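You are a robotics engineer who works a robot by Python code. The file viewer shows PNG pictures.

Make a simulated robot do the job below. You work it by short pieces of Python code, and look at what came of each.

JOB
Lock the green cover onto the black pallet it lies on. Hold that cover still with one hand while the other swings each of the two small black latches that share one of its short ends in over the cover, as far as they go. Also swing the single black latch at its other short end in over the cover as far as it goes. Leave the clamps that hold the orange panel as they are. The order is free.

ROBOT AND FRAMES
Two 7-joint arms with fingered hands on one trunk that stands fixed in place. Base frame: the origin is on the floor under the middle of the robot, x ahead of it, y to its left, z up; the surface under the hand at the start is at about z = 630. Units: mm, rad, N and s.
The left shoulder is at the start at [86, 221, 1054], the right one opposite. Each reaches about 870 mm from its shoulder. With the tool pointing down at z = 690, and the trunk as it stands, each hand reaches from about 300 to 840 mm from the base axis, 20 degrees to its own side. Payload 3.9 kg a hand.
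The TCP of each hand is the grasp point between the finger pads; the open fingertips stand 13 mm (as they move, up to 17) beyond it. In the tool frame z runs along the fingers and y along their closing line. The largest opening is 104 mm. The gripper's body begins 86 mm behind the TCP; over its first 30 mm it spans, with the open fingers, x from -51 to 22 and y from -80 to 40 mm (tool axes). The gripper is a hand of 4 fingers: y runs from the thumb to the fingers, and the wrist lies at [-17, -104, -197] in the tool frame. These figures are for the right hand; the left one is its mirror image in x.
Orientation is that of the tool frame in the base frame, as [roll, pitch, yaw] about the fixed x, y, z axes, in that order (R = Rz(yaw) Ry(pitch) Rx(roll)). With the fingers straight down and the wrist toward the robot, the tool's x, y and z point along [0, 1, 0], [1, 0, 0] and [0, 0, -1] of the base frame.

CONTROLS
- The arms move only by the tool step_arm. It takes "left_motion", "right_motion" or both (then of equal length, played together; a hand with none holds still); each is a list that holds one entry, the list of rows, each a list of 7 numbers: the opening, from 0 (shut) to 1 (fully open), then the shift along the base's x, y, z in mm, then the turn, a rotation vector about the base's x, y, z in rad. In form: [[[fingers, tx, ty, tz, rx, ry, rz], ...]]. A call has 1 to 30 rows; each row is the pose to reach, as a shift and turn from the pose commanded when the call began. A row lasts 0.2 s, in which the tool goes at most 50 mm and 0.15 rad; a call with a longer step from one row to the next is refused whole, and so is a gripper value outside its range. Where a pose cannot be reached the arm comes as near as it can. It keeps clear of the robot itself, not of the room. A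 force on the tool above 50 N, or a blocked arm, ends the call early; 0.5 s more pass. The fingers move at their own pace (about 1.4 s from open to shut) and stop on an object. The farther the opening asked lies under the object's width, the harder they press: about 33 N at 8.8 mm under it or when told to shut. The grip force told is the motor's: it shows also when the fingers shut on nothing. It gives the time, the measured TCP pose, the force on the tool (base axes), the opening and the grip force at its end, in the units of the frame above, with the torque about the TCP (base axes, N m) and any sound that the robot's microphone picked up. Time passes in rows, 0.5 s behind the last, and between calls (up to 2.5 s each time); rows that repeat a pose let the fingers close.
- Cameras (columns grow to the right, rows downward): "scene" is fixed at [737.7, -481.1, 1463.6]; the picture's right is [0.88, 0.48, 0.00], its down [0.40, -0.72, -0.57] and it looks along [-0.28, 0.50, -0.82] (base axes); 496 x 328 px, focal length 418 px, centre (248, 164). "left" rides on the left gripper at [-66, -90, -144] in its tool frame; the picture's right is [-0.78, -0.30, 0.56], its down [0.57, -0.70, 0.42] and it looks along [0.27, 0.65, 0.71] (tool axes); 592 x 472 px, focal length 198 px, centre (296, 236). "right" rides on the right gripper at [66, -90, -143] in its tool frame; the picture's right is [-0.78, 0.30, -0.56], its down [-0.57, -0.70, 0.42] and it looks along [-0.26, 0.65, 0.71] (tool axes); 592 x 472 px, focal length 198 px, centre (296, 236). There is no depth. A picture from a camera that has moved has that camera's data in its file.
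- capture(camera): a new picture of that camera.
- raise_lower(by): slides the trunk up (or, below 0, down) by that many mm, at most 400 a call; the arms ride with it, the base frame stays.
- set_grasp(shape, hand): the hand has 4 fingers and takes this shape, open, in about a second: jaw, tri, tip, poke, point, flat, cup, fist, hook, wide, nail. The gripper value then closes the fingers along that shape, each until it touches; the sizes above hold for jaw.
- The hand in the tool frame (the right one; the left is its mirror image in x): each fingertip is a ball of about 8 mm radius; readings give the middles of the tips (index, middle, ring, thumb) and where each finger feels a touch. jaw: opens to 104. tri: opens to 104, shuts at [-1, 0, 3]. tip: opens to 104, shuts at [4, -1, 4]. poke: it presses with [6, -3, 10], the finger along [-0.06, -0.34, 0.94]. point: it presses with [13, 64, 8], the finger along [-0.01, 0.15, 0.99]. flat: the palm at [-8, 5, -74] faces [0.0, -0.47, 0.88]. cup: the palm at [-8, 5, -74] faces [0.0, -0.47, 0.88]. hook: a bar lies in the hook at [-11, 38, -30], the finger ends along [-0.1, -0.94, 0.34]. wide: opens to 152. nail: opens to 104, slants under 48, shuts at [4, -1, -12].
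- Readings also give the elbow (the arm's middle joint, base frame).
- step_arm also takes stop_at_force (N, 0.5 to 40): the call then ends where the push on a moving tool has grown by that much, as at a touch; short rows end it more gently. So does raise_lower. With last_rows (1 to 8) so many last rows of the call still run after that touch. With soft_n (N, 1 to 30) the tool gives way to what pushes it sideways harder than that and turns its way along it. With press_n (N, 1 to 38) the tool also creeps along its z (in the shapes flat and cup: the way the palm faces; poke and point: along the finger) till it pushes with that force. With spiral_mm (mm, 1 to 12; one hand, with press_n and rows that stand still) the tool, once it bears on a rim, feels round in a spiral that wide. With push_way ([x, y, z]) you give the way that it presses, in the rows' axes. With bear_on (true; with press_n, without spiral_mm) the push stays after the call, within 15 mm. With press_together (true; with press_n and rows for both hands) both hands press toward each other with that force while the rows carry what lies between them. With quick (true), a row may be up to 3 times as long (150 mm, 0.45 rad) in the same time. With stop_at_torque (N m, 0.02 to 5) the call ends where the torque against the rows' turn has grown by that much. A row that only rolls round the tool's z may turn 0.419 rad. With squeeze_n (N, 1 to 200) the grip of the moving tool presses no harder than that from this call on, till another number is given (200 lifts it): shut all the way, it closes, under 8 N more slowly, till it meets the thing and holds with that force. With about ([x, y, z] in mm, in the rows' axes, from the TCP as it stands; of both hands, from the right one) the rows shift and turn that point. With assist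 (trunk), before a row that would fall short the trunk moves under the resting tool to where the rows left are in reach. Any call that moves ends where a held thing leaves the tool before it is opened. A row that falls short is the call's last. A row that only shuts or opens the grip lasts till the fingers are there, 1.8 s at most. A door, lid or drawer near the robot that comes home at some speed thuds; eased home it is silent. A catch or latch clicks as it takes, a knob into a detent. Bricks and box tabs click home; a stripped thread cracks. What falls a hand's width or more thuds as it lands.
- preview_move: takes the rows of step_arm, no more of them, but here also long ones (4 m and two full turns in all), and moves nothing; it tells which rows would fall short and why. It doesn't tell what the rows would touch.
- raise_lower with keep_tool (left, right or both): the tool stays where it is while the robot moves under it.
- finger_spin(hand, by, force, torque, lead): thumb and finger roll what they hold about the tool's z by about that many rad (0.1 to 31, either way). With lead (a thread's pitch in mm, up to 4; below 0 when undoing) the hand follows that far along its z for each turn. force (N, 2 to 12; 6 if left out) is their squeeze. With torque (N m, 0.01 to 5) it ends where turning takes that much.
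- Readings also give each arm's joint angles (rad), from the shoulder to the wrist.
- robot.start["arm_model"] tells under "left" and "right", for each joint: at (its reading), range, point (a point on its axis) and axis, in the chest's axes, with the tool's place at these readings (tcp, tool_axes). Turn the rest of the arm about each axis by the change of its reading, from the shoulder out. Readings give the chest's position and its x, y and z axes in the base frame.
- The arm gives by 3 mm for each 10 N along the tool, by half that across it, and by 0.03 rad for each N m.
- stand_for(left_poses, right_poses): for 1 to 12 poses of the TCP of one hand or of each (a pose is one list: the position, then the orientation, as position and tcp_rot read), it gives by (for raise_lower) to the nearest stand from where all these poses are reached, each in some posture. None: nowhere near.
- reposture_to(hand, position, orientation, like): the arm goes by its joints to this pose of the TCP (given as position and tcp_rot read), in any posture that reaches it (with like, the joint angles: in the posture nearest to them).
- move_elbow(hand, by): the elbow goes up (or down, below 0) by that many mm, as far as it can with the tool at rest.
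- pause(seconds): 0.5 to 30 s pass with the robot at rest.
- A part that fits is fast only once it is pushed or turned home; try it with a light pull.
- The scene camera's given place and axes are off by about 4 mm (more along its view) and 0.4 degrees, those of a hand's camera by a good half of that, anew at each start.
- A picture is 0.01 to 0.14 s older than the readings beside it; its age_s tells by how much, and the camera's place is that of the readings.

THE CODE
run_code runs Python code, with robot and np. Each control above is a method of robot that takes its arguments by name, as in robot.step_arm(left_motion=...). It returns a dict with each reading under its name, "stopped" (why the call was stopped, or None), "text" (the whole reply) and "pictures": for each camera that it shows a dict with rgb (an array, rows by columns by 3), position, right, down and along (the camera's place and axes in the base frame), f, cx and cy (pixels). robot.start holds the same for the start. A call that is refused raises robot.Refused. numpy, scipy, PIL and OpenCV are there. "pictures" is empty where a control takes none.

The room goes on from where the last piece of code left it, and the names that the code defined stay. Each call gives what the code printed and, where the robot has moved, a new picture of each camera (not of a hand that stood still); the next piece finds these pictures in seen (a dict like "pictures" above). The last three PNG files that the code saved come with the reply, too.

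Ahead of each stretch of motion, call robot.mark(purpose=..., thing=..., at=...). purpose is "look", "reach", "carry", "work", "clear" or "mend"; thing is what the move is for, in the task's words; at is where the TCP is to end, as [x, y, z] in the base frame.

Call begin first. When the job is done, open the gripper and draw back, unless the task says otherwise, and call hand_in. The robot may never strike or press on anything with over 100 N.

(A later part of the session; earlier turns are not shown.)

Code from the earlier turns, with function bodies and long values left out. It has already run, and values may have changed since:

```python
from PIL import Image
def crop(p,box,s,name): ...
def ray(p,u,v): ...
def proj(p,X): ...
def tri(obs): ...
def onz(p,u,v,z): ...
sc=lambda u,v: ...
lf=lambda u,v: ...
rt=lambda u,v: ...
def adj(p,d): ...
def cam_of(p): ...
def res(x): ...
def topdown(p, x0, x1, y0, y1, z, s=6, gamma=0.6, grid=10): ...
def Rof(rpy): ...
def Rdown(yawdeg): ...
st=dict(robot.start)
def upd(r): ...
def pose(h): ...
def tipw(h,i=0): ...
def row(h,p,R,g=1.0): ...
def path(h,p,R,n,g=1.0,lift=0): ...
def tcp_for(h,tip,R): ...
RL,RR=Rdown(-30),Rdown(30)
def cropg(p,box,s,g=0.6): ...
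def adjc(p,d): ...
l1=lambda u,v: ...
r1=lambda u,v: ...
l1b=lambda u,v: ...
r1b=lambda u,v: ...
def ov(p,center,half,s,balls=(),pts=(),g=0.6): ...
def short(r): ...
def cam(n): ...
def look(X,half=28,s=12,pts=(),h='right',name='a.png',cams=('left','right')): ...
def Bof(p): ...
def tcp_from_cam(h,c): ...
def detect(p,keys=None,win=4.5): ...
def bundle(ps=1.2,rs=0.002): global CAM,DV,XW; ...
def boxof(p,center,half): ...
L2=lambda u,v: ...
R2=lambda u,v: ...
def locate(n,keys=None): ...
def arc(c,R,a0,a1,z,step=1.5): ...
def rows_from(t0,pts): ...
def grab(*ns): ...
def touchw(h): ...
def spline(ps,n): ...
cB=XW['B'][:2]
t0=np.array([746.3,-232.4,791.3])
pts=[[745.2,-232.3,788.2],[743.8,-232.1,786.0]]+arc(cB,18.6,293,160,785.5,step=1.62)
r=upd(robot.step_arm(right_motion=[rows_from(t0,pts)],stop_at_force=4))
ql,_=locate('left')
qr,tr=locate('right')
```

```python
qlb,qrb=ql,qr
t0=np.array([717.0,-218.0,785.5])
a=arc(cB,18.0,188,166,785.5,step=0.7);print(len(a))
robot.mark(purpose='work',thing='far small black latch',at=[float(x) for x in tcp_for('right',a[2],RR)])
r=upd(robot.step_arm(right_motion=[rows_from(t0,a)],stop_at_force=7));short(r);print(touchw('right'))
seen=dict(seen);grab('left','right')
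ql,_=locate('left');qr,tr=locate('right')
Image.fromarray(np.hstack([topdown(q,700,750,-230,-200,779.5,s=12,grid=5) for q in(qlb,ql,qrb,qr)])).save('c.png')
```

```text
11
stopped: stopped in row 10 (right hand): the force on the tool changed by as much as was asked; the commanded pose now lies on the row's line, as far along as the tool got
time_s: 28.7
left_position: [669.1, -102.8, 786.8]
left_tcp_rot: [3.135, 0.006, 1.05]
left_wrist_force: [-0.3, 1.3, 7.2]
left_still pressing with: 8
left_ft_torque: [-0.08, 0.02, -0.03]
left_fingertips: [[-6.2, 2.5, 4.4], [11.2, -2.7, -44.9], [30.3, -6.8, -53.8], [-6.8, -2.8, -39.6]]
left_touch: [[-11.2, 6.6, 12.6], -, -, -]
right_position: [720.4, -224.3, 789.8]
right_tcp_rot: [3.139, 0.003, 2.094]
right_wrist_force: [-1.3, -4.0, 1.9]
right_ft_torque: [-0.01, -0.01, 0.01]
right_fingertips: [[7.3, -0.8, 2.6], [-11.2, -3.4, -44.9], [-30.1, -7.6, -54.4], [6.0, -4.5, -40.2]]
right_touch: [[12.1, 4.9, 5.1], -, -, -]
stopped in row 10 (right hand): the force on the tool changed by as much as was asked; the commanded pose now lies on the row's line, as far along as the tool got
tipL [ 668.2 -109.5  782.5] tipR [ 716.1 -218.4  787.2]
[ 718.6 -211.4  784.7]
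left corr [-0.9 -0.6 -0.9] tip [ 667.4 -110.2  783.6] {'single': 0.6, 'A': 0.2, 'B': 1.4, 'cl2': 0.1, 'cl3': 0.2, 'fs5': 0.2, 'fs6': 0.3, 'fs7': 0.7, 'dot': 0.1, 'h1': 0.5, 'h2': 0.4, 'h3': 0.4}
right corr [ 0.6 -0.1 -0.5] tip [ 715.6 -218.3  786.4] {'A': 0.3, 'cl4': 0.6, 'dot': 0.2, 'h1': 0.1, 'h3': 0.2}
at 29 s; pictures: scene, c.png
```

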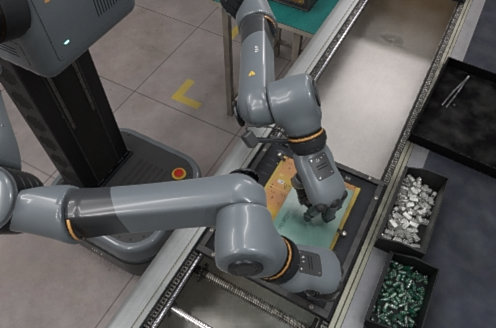

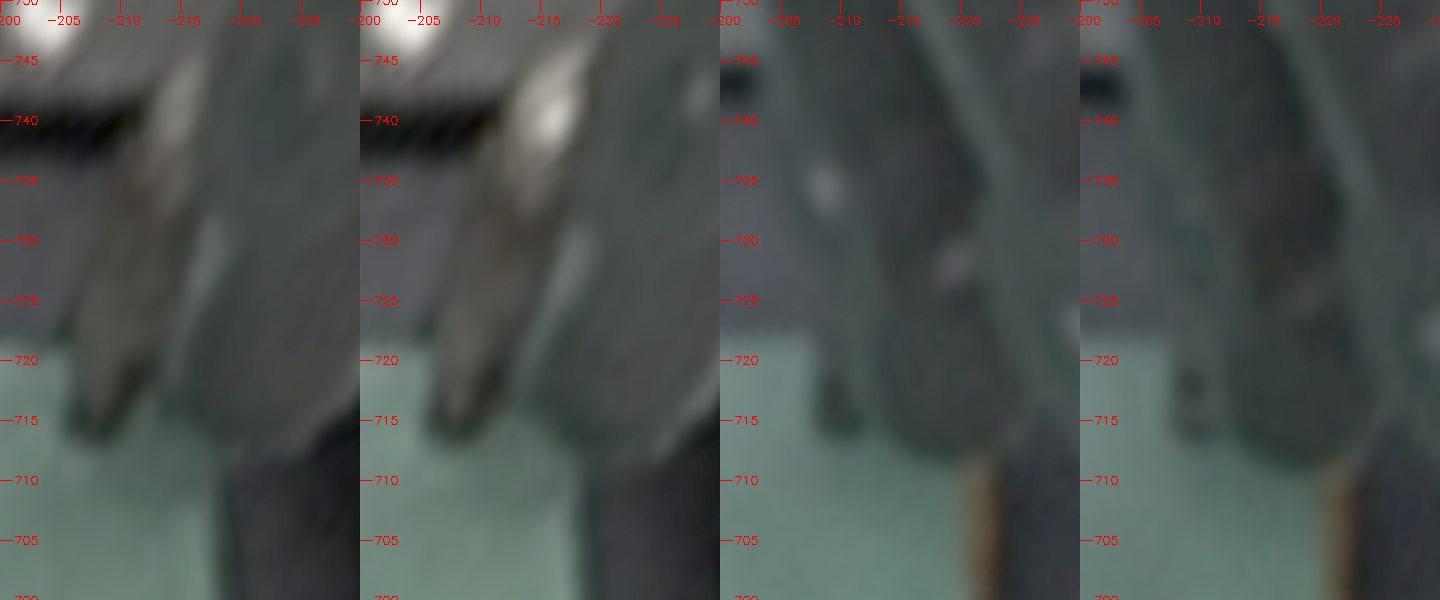

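```python
cS=XW['single'][:2]
t0r=np.array([716.0,-217.5,786.3]);t0l=np.array([667.6,-110.0,782.0])
pr=spline([t0r,[715.5,-222,795],[705,-236,825],[640,-285,880]],10)
pl=spline([t0l,[667,-109,795],[658,-85,810],[622,15,810],[615,32,793]],10)
print(np.round(pr,1),np.round(pl,1))
robot.mark(purpose='reach',thing='single black latch (left hand); the right hand draws clear',at=[float(x) for x in tcp_for('left',pl[-1],RL)])
r=upd(robot.step_arm(left_motion=[rows_from(t0l,pl)],right_motion=[rows_from(t0r,pr)]));short(r)
```

```text
[[ 715.9 -219.4  789.8]
 [ 715.4 -222.4  795.9]
 [ 713.1 -226.7  805.7]
 [ 708.2 -232.4  818.3]
 [ 701.5 -239.7  830.9]
 [ 691.2 -248.6  843.2]
 [ 678.1 -258.6  854.8]
 [ 663.9 -268.7  865.2]
 [ 650.5 -277.9  873.8]
 [ 640.  -285.   880. ]] [[ 667.4 -109.7  788.8]
 [ 666.7 -108.4  796.8]
 [ 662.7  -97.8  806.3]
 [ 656.2  -80.2  810. ]
 [ 646.6  -53.2  810. ]
 [ 635.3  -21.3  810. ]
 [ 625.7    5.2  810. ]
 [ 620.1   19.7  808.8]
 [ 616.8   27.9  800.6]
 [ 615.    32.   793. ]]
stopped: None
time_s: 31.8
left_position: [616.8, 39.7, 791.2]
left_tcp_rot: [-3.141, 0.005, 1.049]
left_wrist_force: [-0.1, 0.1, 0.3]
left_ft_torque: [0.03, -0.01, 0.03]
left_fingertips: [[-7.2, -0.8, 3.5], [11.2, -2.7, -44.9], [30.3, -6.8, -53.8], [-6.8, -2.8, -39.6]]
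right_position: [642.6, -288.0, 882.9]
right_tcp_rot: [3.141, 0.001, 2.094]
right_wrist_force: [-0.3, 0.2, 0.6]
right_ft_torque: [0.02, 0.0, -0.02]
right_fingertips: [[7.3, -0.1, 3.5], [-11.2, -3.4, -44.9], [-30.1, -7.6, -54.4], [6.3, -2.9, -39.8]]
tipL [612.5  33.8 787.7] tipR [ 638.9 -281.7  879.4]
at 32 s; pictures: scene, right, left
```

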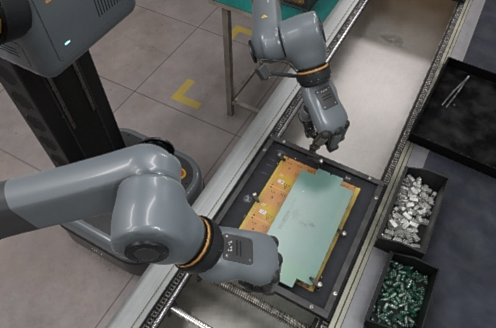

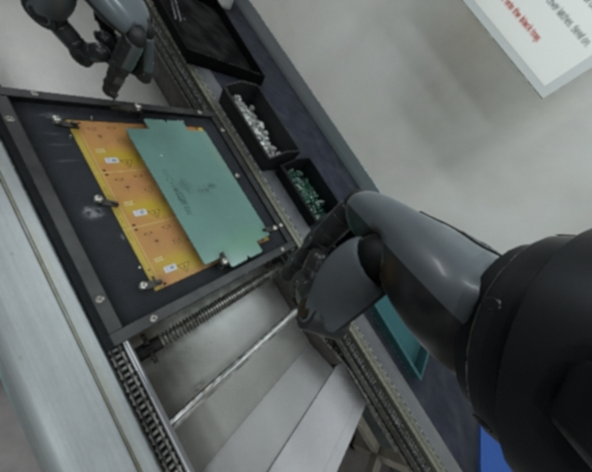

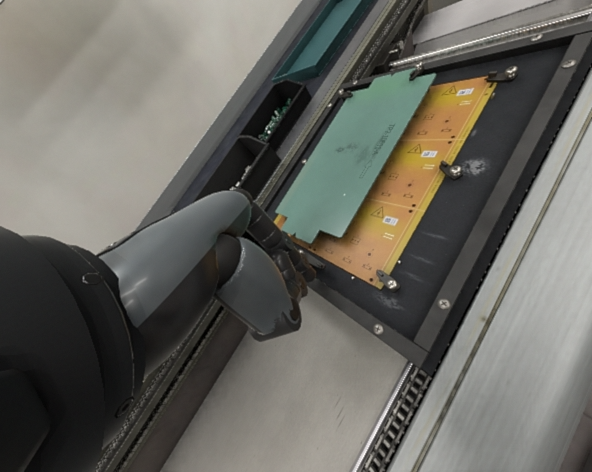

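```python
seen=dict(seen)
ql,tl=locate('left');qr,tr=locate('right')
Image.fromarray(np.hstack([ov(q,[622,22,782],32,10,[tl],[XW['single']]) for q in(ql,qr)])).save('a.png')
Image.fromarray(np.hstack([topdown(qr,605,750,-250,-195,779.5,s=7,grid=10),topdown(adjc(seen['scene'],DV['scene']),605,750,-250,-195,779.5,s=7,grid=10)])).save('b.png')
Image.fromarray(topdown(ql,595,665,-25,45,779.5,s=10,grid=5)).save('c.png')
```

```text
left corr [-1.6 -0.4  1.6] tip [616.1  31.8 789.1] {'single': 1.8, 'A': 0.3, 'B': 0.4, 'cl1': 0.6, 'cl2': 0.6, 'cl3': 0.3, 'cl4': 0.3, 'fs1': 0.6, 'fs2': 0.5, 'fs5': 0.2, 'fs6': 0.3, 'fs7': 0.4, 'dot': 0.4, 'h1': 0.3, 'h2': 0.3, 'h3': 0.3}
right corr [ 0.4 -0.8  0.4] tip [ 639.7 -282.4  879.4] {'single': 0.8, 'A': 0.1, 'B': 0.1, 'cl1': 0.1, 'cl2': 0.4, 'cl3': 0.1, 'cl4': 0.4, 'fs2': 0.1, 'fs5': 0.1, 'fs6': 0.2, 'fs7': 0.2, 'dot': 0.2, 'h1': 0.2, 'h2': 0.1, 'h3': 0.0}
at 32 s; pictures: a.png, b.png, c.png
```

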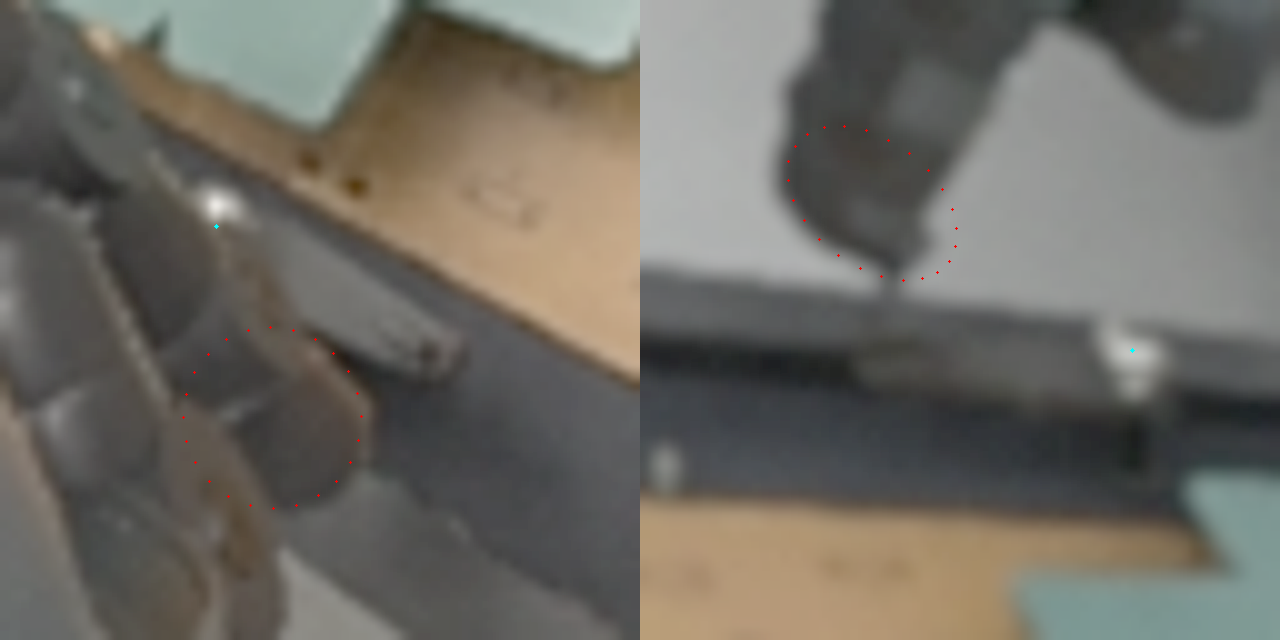

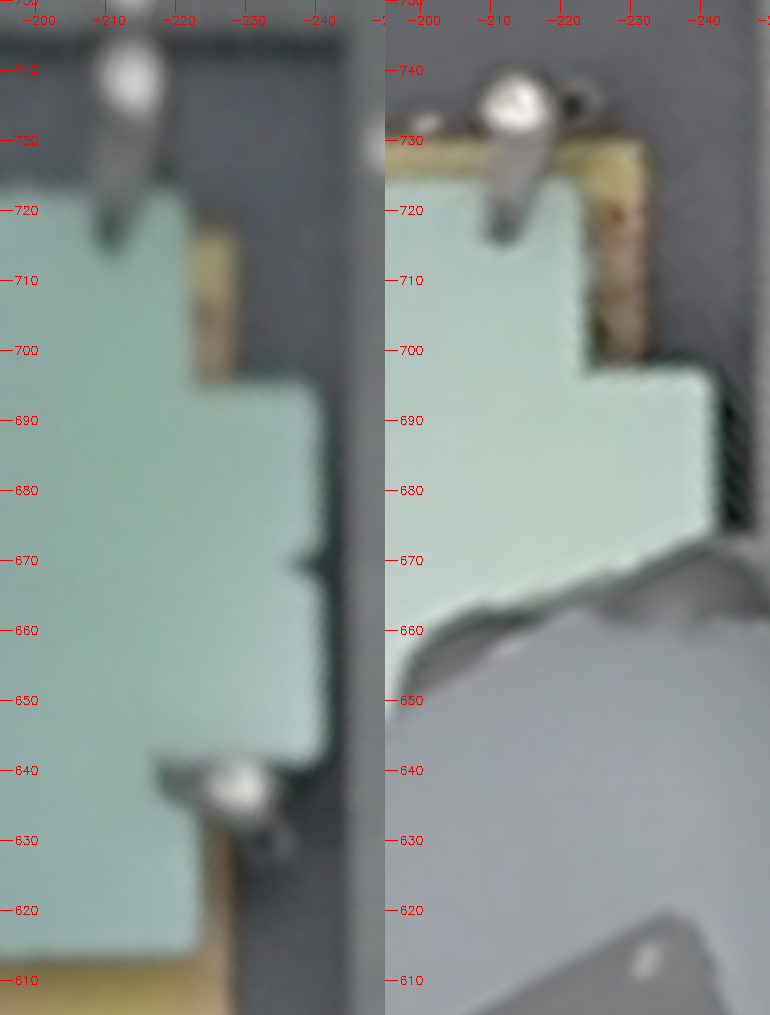

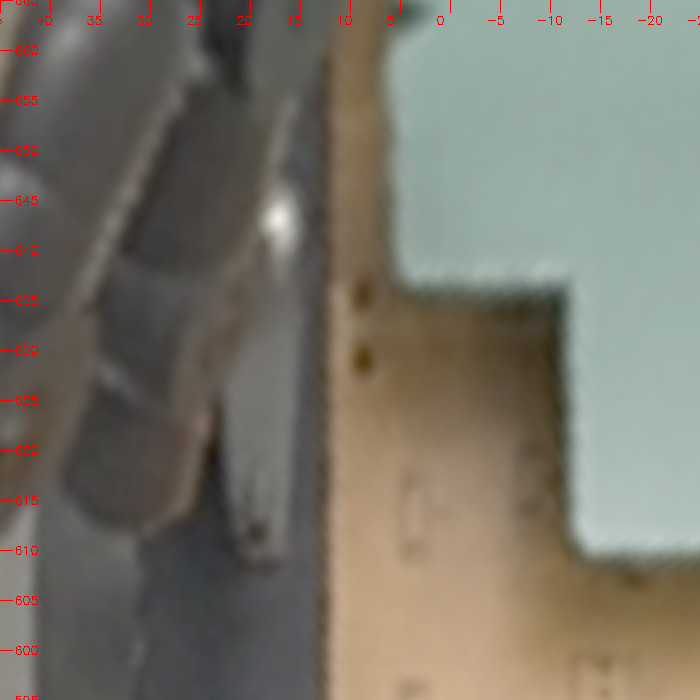

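```python
t0=np.array([614.8,32.5,788.6])
angs=np.r_[np.linspace(157,245,13),np.linspace(248.3,301,17)]
pts=[np.array([cS[0]+26.2*np.cos(a),cS[1]+26.2*np.sin(a),786.2]) for a in np.radians(angs)]
pts[0][2]=786.8
robot.mark(purpose='work',thing='single black latch',at=[float(x) for x in tcp_for('left',pts[20],RL)])
r=upd(robot.step_arm(left_motion=[rows_from(t0,pts)],stop_at_force=5));short(r);print(touchw('left'))
seen=dict(seen);grab('left','right','scene')
ql,tl=locate('left');qr,tr=locate('right')
Image.fromarray(np.hstack([ov(q,[642,0,782],32,10,[tl],[XW['single']]) for q in(ql,qr)])).save('a.png')
Image.fromarray(np.hstack([topdown(q,615,680,-30,35,779.5,s=7,grid=10) for q in(ql,qr,cam('scene'))])).save('c.png')
```

```text
stopped: None
time_s: 38.1
left_position: [655.2, 3.8, 789.0]
left_tcp_rot: [3.14, 0.005, 1.049]
left_wrist_force: [-0.3, 0.3, 0.6]
left_ft_torque: [0.02, 0.0, 0.04]
left_fingertips: [[-7.2, -0.8, 3.5], [11.2, -2.7, -44.9], [30.3, -6.8, -53.8], [-6.7, -4.6, -39.6]]
right_position: [642.7, -288.2, 882.9]
right_tcp_rot: [3.141, 0.001, 2.094]
right_wrist_force: [-0.1, -0.2, 0.5]
right_ft_torque: [0.01, 0.0, 0.0]
right_fingertips: [[7.3, -0.1, 3.5], [-11.2, -3.4, -44.9], [-30.1, -7.6, -54.4], [6.3, -2.9, -39.8]]
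tipL [650.9  -2.1 785.5] tipR [ 639.  -281.9  879.4]
None
left corr [-1.3 -0.3 -0.5] tip [652.9  -4.3 786.7] {'single': 0.6, 'A': 0.9, 'B': 0.3, 'cl1': 0.2, 'cl2': 0.3, 'cl3': 0.6, 'cl4': 0.8, 'fs1': 1.1, 'fs2': 0.1, 'fs5': 0.1, 'fs6': 0.1, 'dot': 0.5, 'h1': 0.2, 'h2': 0.4, 'h3': 0.5}
right corr [ 0.5 -0.6  0.3] tip [ 639.8 -282.7  879.3] {'single': 0.5, 'A': 0.2, 'B': 0.1, 'cl1': 0.2, 'cl2': 0.6, 'cl3': 0.1, 'cl4': 0.4, 'fs2': 0.1, 'fs5': 0.1, 'fs6': 0.1, 'fs7': 0.2, 'dot': 0.2, 'h1': 0.2, 'h2': 0.3, 'h3': 0.1}
at 38 s; pictures: scene, left, a.png, c.png
```

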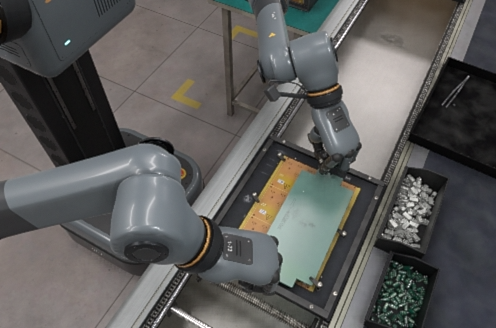

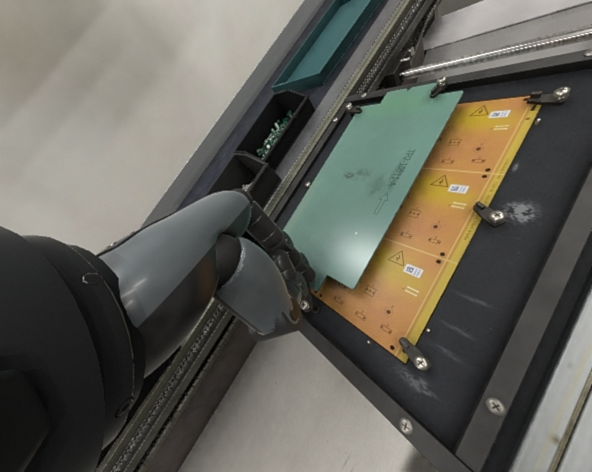

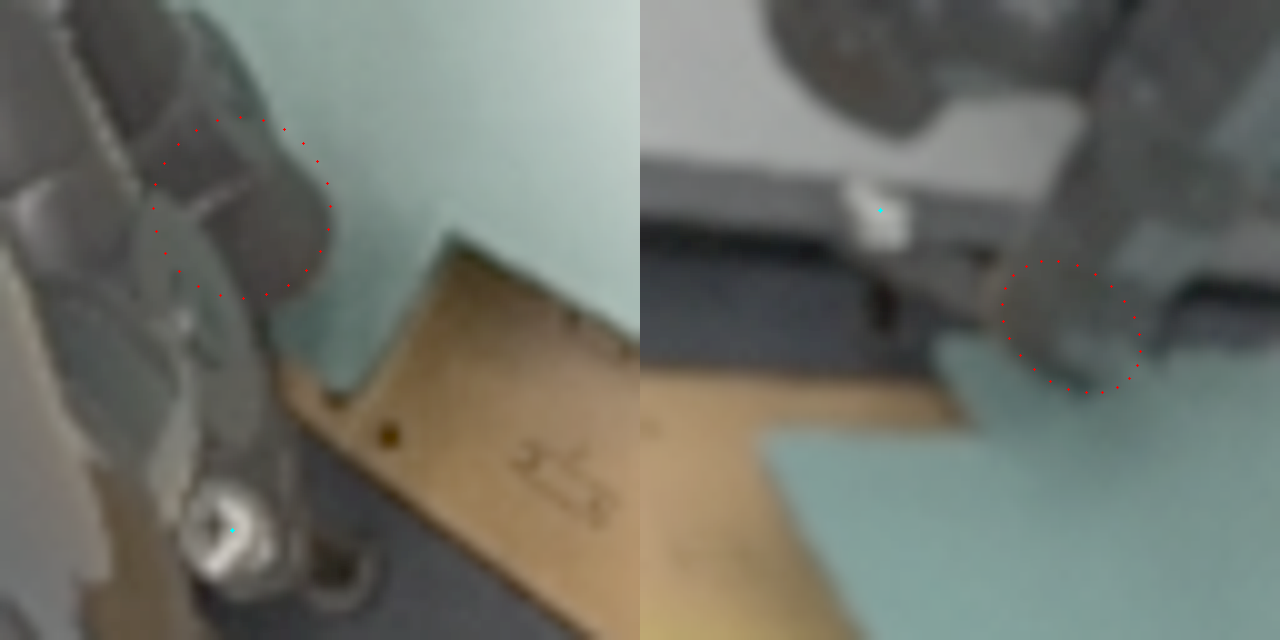

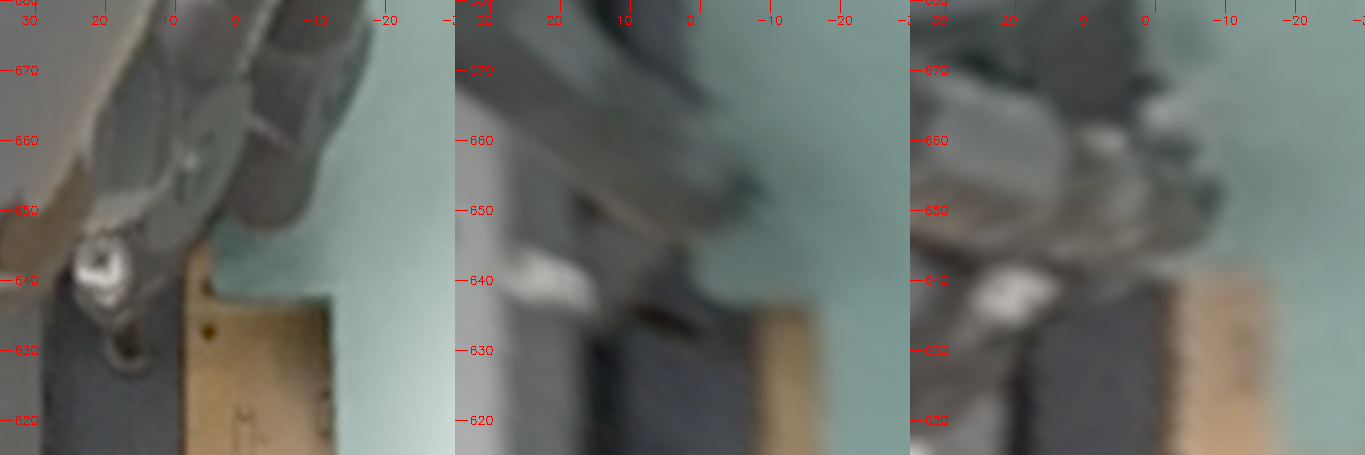

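```python
def latchpts(c,th,L,z=779.3):
    u=np.array([np.cos(np.radians(th)),np.sin(np.radians(th))]);n=np.array([-u[1],u[0]]);P=[]
    for s in np.linspace(0,L,12):
        w=4.6-2.0*s/L
        for sg in(-1,1):P.append(np.r_[c+u*s+sg*n*w,z])
    return P
qs=cam('scene')
ims=[[ov(q,[648,5,782],h,s,[],P,g=0.5) for q,h,s in((ql,30,8),(qr,20,12),(qs,20,12))] for P in([],latchpts(cS,315,29.5))]
Image.fromarray(np.vstack([np.hstack(i) for i in ims])).save('a.png')
```

```text
at 38 s; pictures: a.png
```

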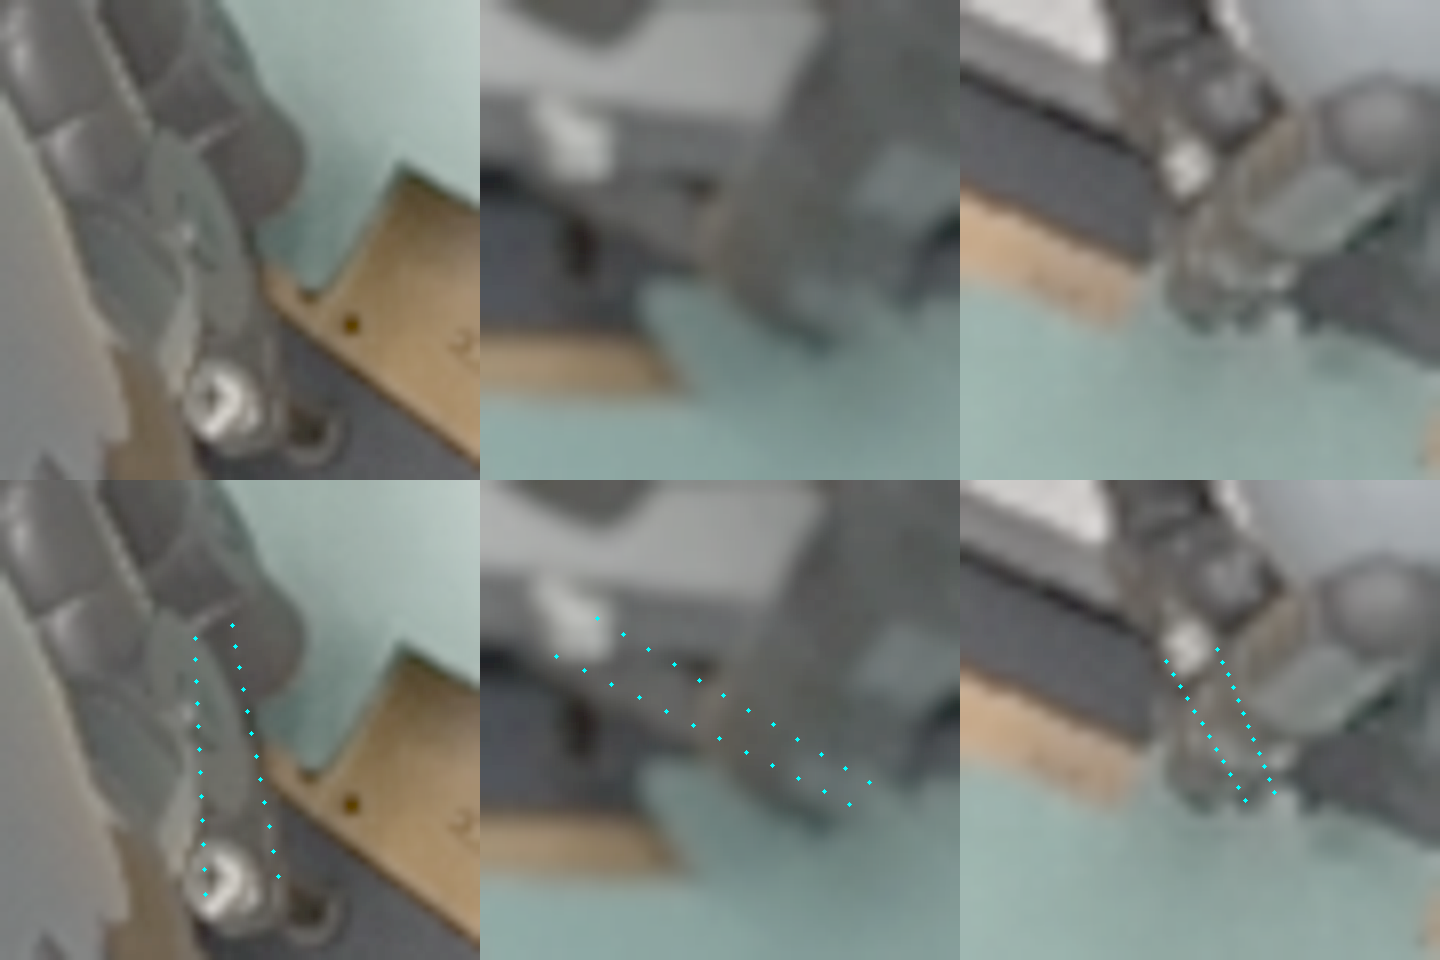

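```python
t0=np.array([652.4,-3.6,786.3])
a=arc(cS,26.0,302.5,318,786.0,step=0.7);print(len(a))
robot.mark(purpose='work',thing='single black latch',at=[float(x) for x in tcp_for('left',a[4],RL)])
r=upd(robot.step_arm(left_motion=[rows_from(t0,a)],stop_at_force=5));short(r);print(touchw('left'))
seen=dict(seen);grab('left','right','scene')
ql,tl=locate('left');qr,tr=locate('right');qs=cam('scene')
ims=[[ov(q,[648,5,782],h,s,[],P,g=0.5) for q,h,s in((ql,30,8),(qr,20,12),(qs,20,12))] for P in([],latchpts(cS,315,29.5))]
Image.fromarray(np.vstack([np.hstack(i) for i in ims])).save('a.png')
```

```text
12
stopped: stopped in row 12 (left hand): the force on the tool changed by as much as was asked; the commanded pose now lies on the row's line, as far along as the tool got
time_s: 41.3
left_position: [659.6, 6.1, 788.4]
left_tcp_rot: [3.139, 0.007, 1.049]
left_wrist_force: [-1.5, -2.7, -0.1]
left_ft_torque: [-0.08, 0.01, -0.04]
left_fingertips: [[-6.8, -1.1, 3.2], [11.2, -2.7, -44.9], [30.3, -6.8, -53.8], [-6.9, -2.8, -39.9]]
left_touch: [[-1.6, 1.7, 8.9], -, -, -]
right_position: [642.7, -289.2, 881.9]
right_tcp_rot: [3.14, 0.003, 2.094]
right_wrist_force: [0.0, -1.2, 0.4]
right_ft_torque: [0.0, 0.0, -0.01]
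right_fingertips: [[7.3, -0.1, 3.5], [-11.2, -3.4, -44.9], [-30.1, -7.6, -54.4], [6.3, -2.9, -39.8]]
stopped in row 12 (left hand): the force on the tool changed by as much as was asked; the commanded pose now lies on the row's line, as far along as the tool got
tipL [655.3   0.7 785.2] tipR [ 639.  -282.9  878.4]
[660.3   3.8 779.5]
left corr [ 0.9 -2.1 -1. ] tip [655.6  -3.5 786.7] {'single': 0.5, 'A': 1.0, 'B': 0.2, 'cl1': 0.3, 'cl4': 0.7, 'fs1': 0.5, 'fs5': 0.1, 'fs6': 0.3, 'dot': 0.3, 'h1': 0.2, 'h2': 0.4, 'h3': 0.3}
right corr [ 0.9  1.3 -0.1] tip [ 638.9 -285.1  879.7] {'single': 0.6, 'A': 0.2, 'B': 0.2, 'cl1': 0.2, 'cl2': 0.3, 'cl3': 0.1, 'cl4': 0.4, 'fs2': 0.3, 'fs5': 0.2, 'fs6': 0.2, 'fs7': 0.3, 'dot': 0.2, 'h1': 0.1, 'h2': 4.4, 'h3': 0.0}
at 41 s; pictures: scene, left, a.png
```

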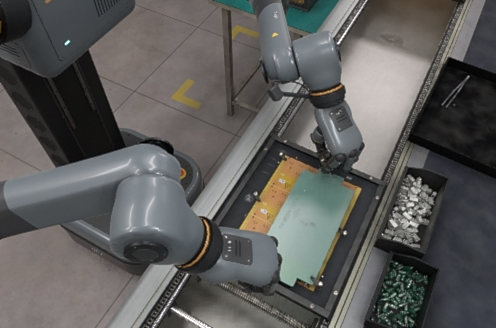

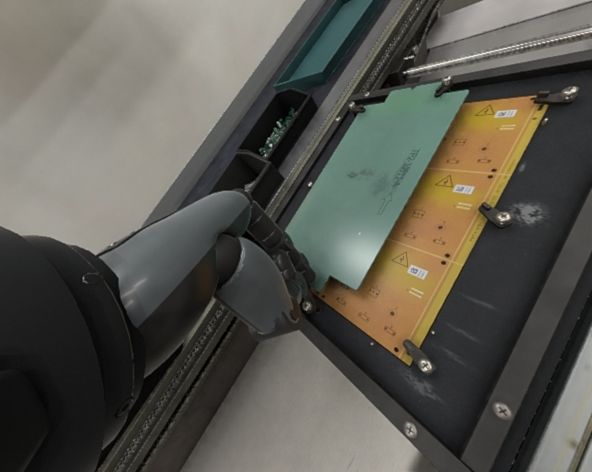

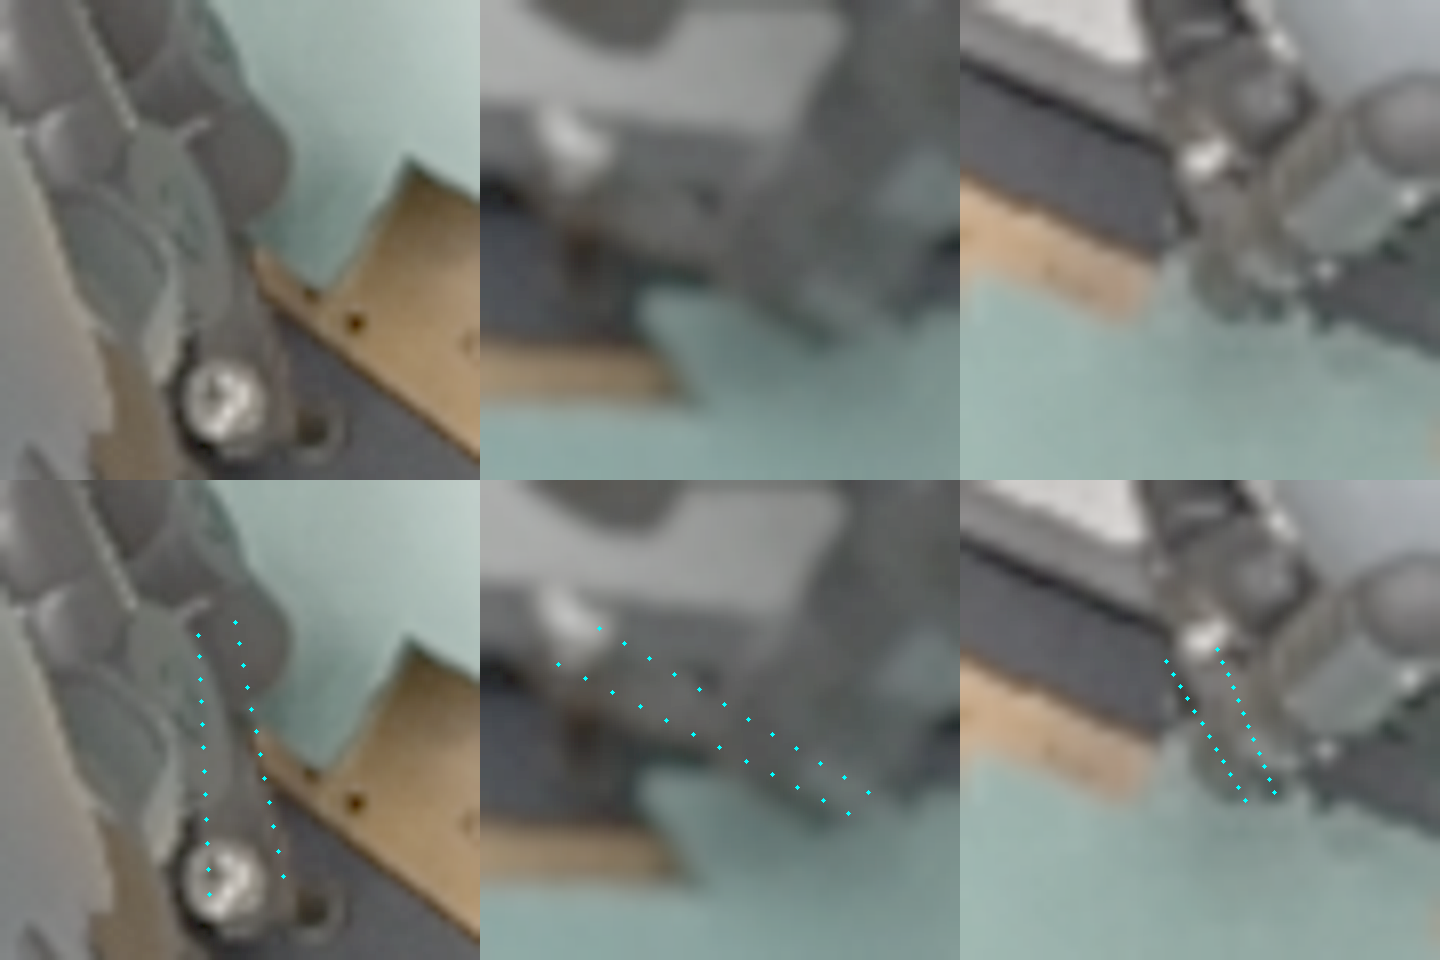

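```python
t0=np.array([655.5,-0.5,786.0])
pl=spline([t0,[653,-3.5,795],[648,6,825],[615,70,885]],8)
print(np.round(pl,1))
robot.mark(purpose='clear',thing='single black latch',at=[float(x) for x in tcp_for('left',pl[-1],RL)])
r=upd(robot.step_arm(left_motion=[rows_from(t0,pl)]));short(r)
seen=dict(seen);grab('left','right','scene')
ql,tl=locate('left');qr,tr=locate('right');qs=cam('scene')
Image.fromarray(np.hstack([topdown(q,615,685,-30,35,779.5,s=7,grid=10) for q in(ql,qr,qs)])).save('a.png')
Image.fromarray(np.hstack([topdown(q,605,750,-250,-195,779.5,s=7,grid=10) for q in(ql,qr,qs)])).save('b.png')
Image.fromarray(np.vstack([topdown(q,520,770,-270,50,768,s=2.6,grid=0) for q in(CAM[('left',0)],ql)])).save('c.png')
```

```text
[[654.   -2.9 790.8]
 [652.1  -3.  799.9]
 [649.9   1.7 814.9]
 [646.2   9.4 831.4]
 [639.5  22.4 847.7]
 [630.8  39.3 862.9]
 [622.   56.5 875.8]
 [615.   70.  885. ]]
stopped: None
time_s: 43.4
left_position: [620.4, 77.4, 887.0]
left_tcp_rot: [3.14, 0.005, 1.049]
left_wrist_force: [0.3, 0.2, 0.6]
left_ft_torque: [0.01, 0.0, 0.0]
left_fingertips: [[-6.9, -0.3, 3.1], [11.2, -2.7, -44.9], [30.3, -6.8, -53.8], [-7.0, -4.0, -39.3]]
right_position: [643.0, -289.0, 881.8]
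right_tcp_rot: [3.141, 0.001, 2.091]
right_wrist_force: [0.0, -0.2, -0.5]
right_ft_torque: [0.04, 0.02, 0.0]
right_fingertips: [[7.3, -0.1, 3.5], [-11.2, -3.4, -44.9], [-30.1, -7.6, -54.4], [6.3, -2.9, -39.8]]
tipL [616.7  71.6 883.9] tipR [ 639.3 -282.7  878.3]
left corr [ 1.4 -2.6  0.1] tip [617.4  68.4 885. ] {'single': 0.4, 'A': 0.8, 'B': 0.1, 'cl1': 0.3, 'cl2': 0.5, 'cl3': 0.3, 'cl4': 0.4, 'fs1': 0.2, 'fs2': 0.6, 'fs5': 0.1, 'fs6': 0.2, 'fs7': 0.3, 'dot': 0.2, 'h1': 0.3, 'h2': 4.4, 'h3': 0.2}
right corr [ 0.8  1.4 -0.2] tip [ 639.1 -284.8  879.6] {'single': 0.7, 'A': 0.2, 'B': 0.2, 'cl1': 0.2, 'cl2': 0.3, 'cl3': 0.1, 'cl4': 0.5, 'fs2': 0.2, 'fs5': 0.3, 'fs6': 0.1, 'fs7': 0.2, 'dot': 0.2, 'h1': 0.1, 'h2': 4.3, 'h3': 0.1}
at 43 s; pictures: scene, left, a.png, b.png, c.png
```

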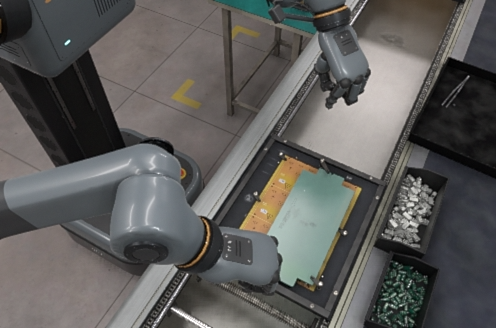

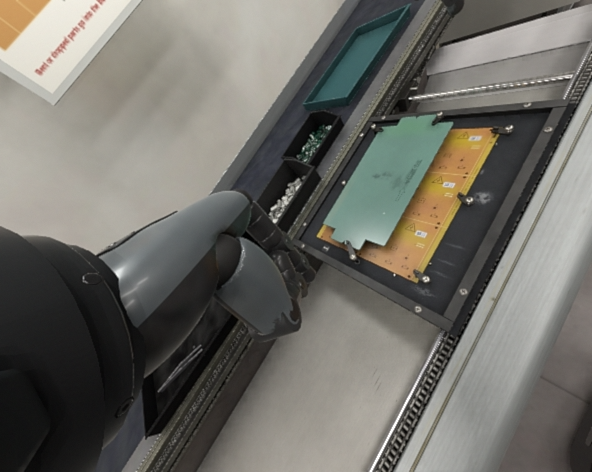

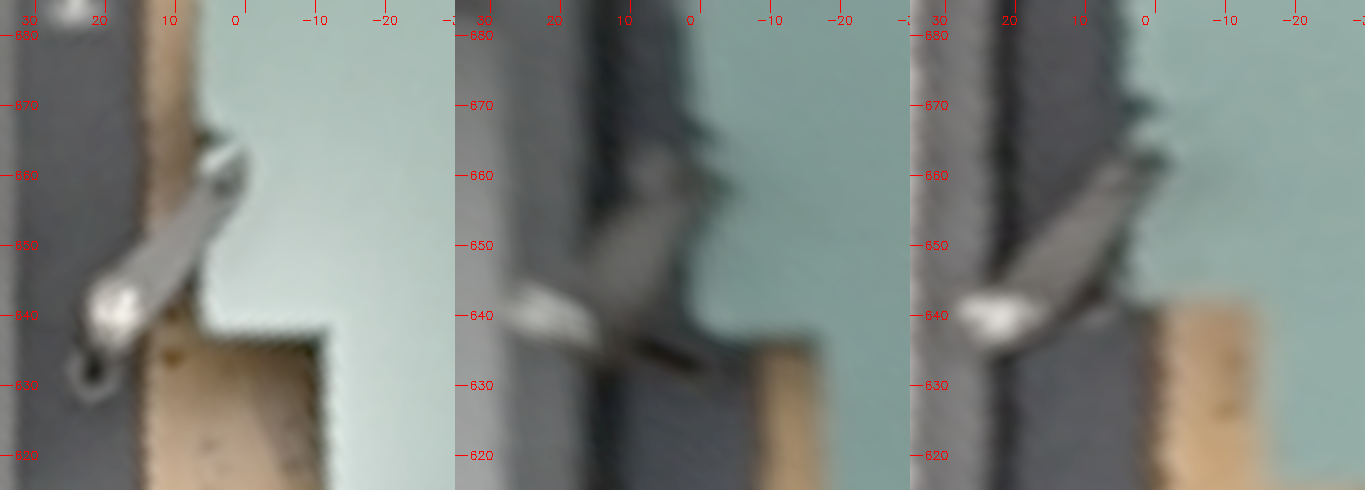

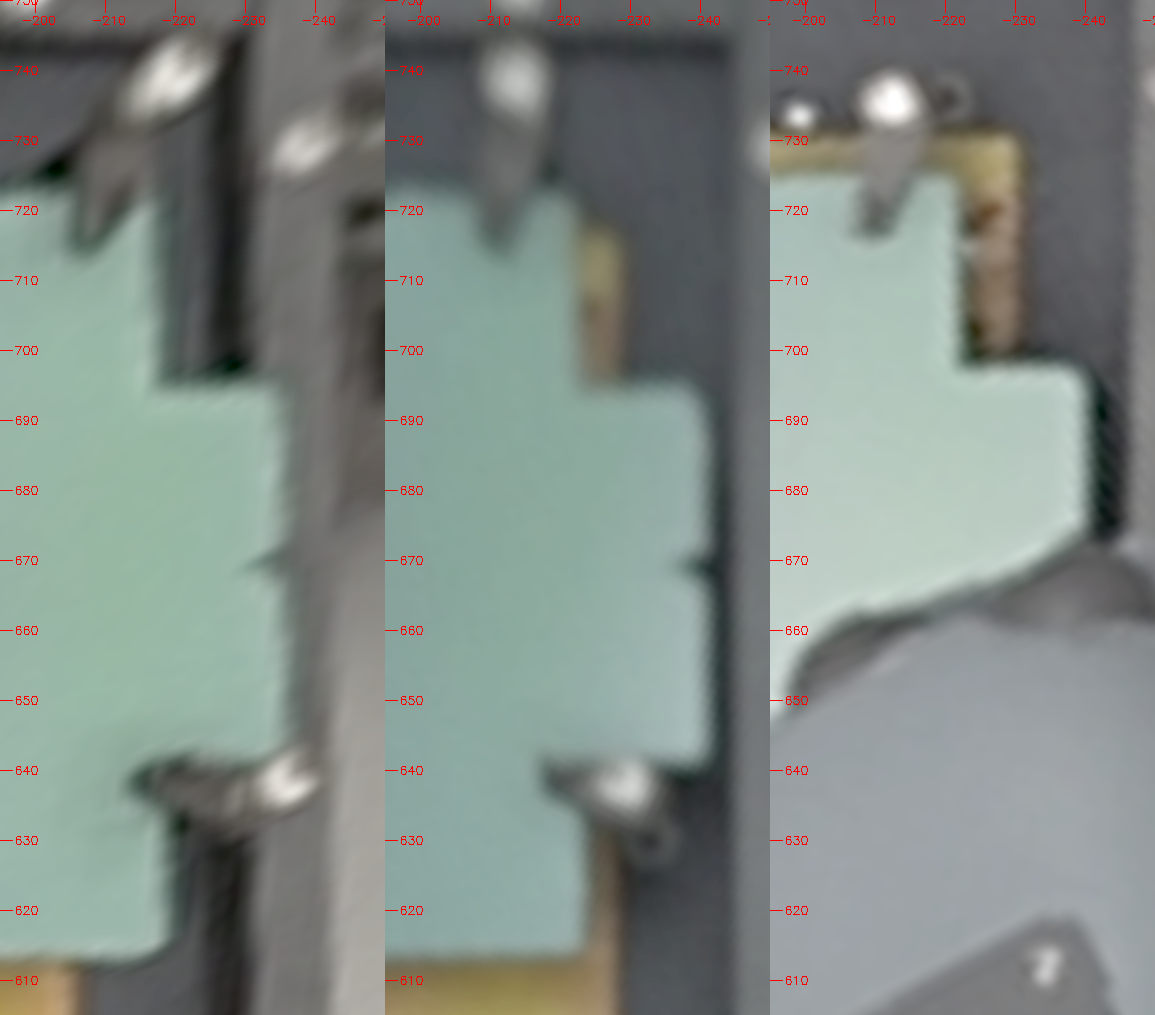

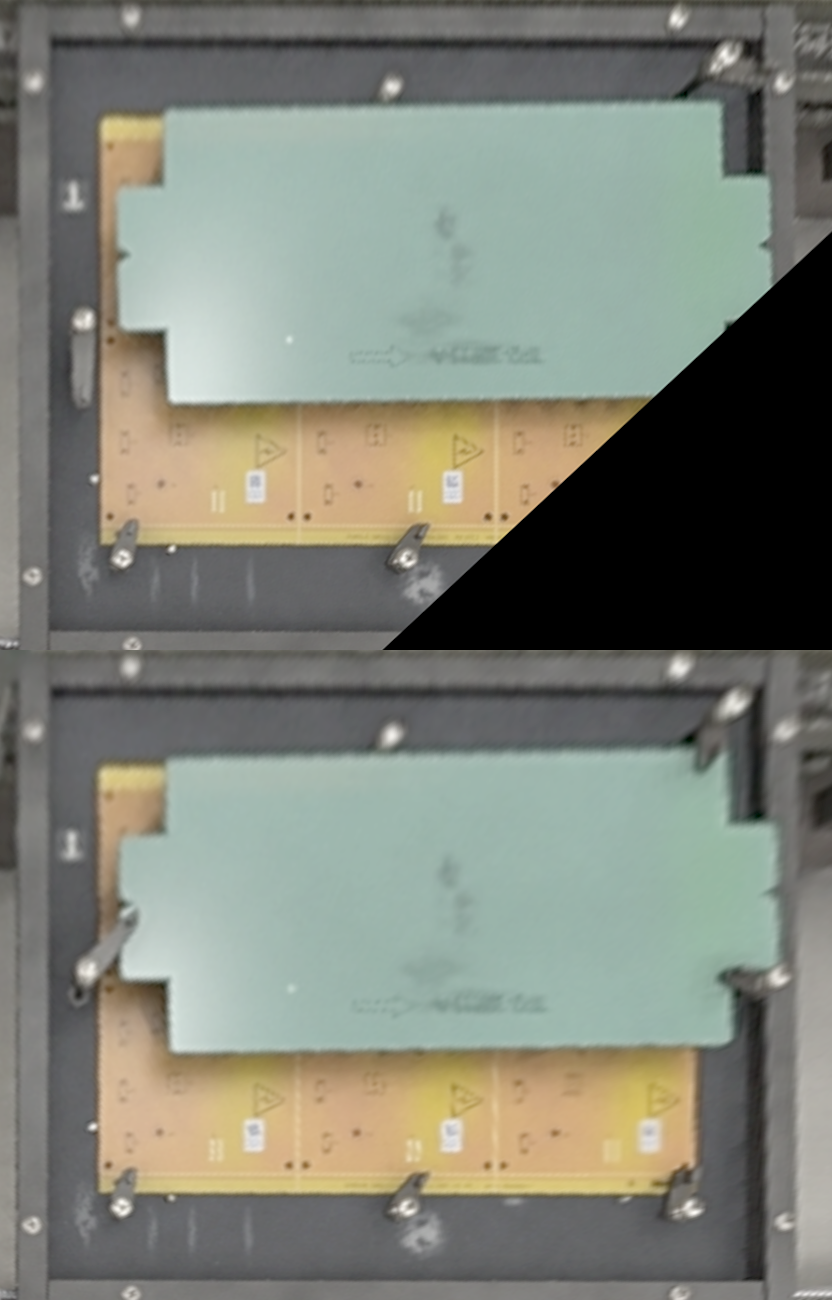

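```python
robot.mark(purpose='clear',thing='green cover',at=[float(x) for x in st['left_position']])
r=upd(robot.set_grasp(shape='jaw',hand='left'))
r=upd(robot.set_grasp(shape='jaw',hand='right'));short(r);print(st['left_grip_width'],st['right_grip_width'])
seen=dict(seen);grab('left','right','scene')
qr,_=locate('right')
Image.fromarray(np.vstack([topdown(q,520,770,-270,50,772,s=2.6,grid=0) for q in(CAM[('right',1)],qr)])).save('c.png')
```

```text
stopped: None
time_s: 45.5
left_position: [620.2, 77.4, 886.6]
left_tcp_rot: [3.14, 0.005, 1.049]
left_wrist_force: [-0.3, 0.5, 0.0]
left_ft_torque: [0.0, -0.04, -0.01]
left_fingertips: [[-12.2, 54.4, 4.1], [10.7, 59.5, 4.0], [34.9, 59.4, 0.0], [-0.4, -59.8, 1.9]]
right_position: [642.9, -289.2, 881.7]
right_tcp_rot: [3.141, 0.001, 2.091]
right_wrist_force: [-0.5, -0.2, 0.0]
right_ft_torque: [-0.02, -0.05, 0.02]
right_fingertips: [[11.9, 56.4, 3.2], [-10.7, 54.2, 4.8], [-33.6, 54.2, 0.3], [0.2, -57.6, 2.4]]
tipL [661.3  39.7 882.6] tipR [ 685.9 -250.8  878.5]
102.8 98.9
right corr [ 0.8  1.4 -0.2] tip [ 639.  -285.1  879.6] {'single': 0.7, 'A': 0.2, 'B': 0.2, 'cl1': 0.2, 'cl2': 0.2, 'cl3': 0.1, 'cl4': 0.3, 'fs2': 0.1, 'fs5': 0.2, 'fs6': 0.2, 'fs7': 0.3, 'dot': 0.1, 'h1': 0.2, 'h2': 4.3, 'h3': 0.0}
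at 46 s; pictures: scene, right, left, c.png
```

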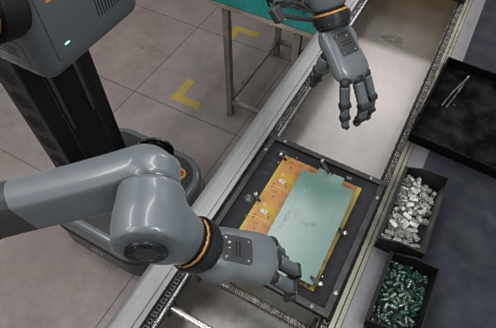

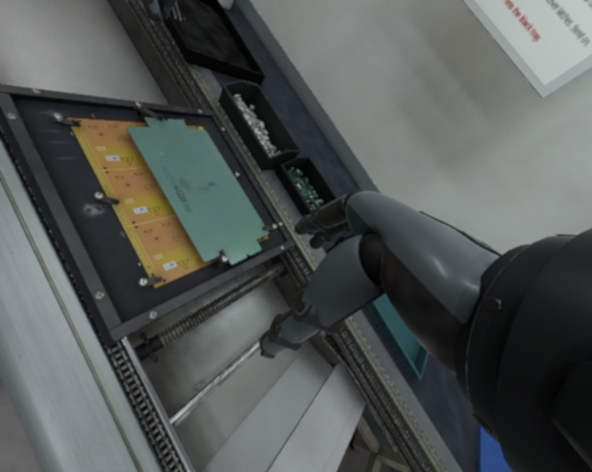

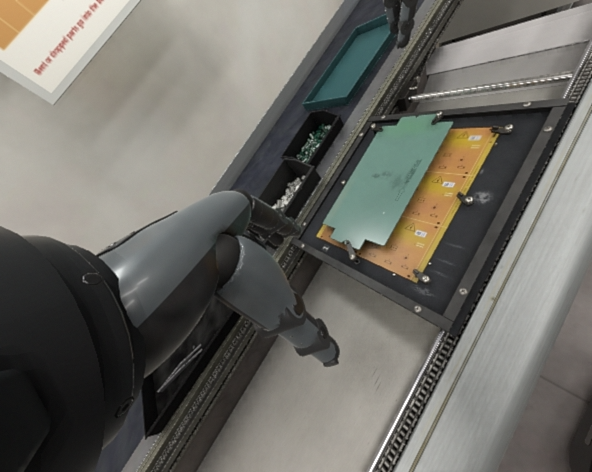

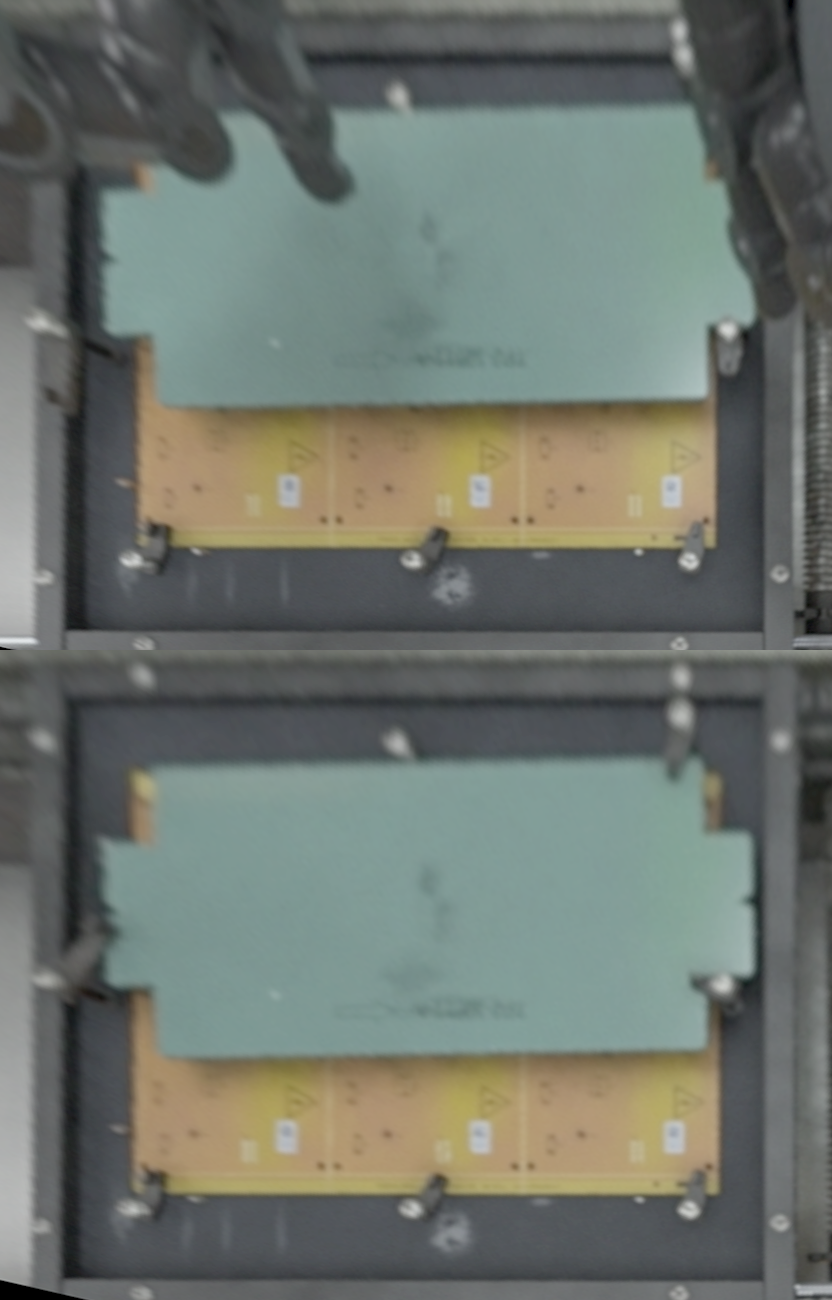

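Request:
hand_in()

```text
Handed in.
```

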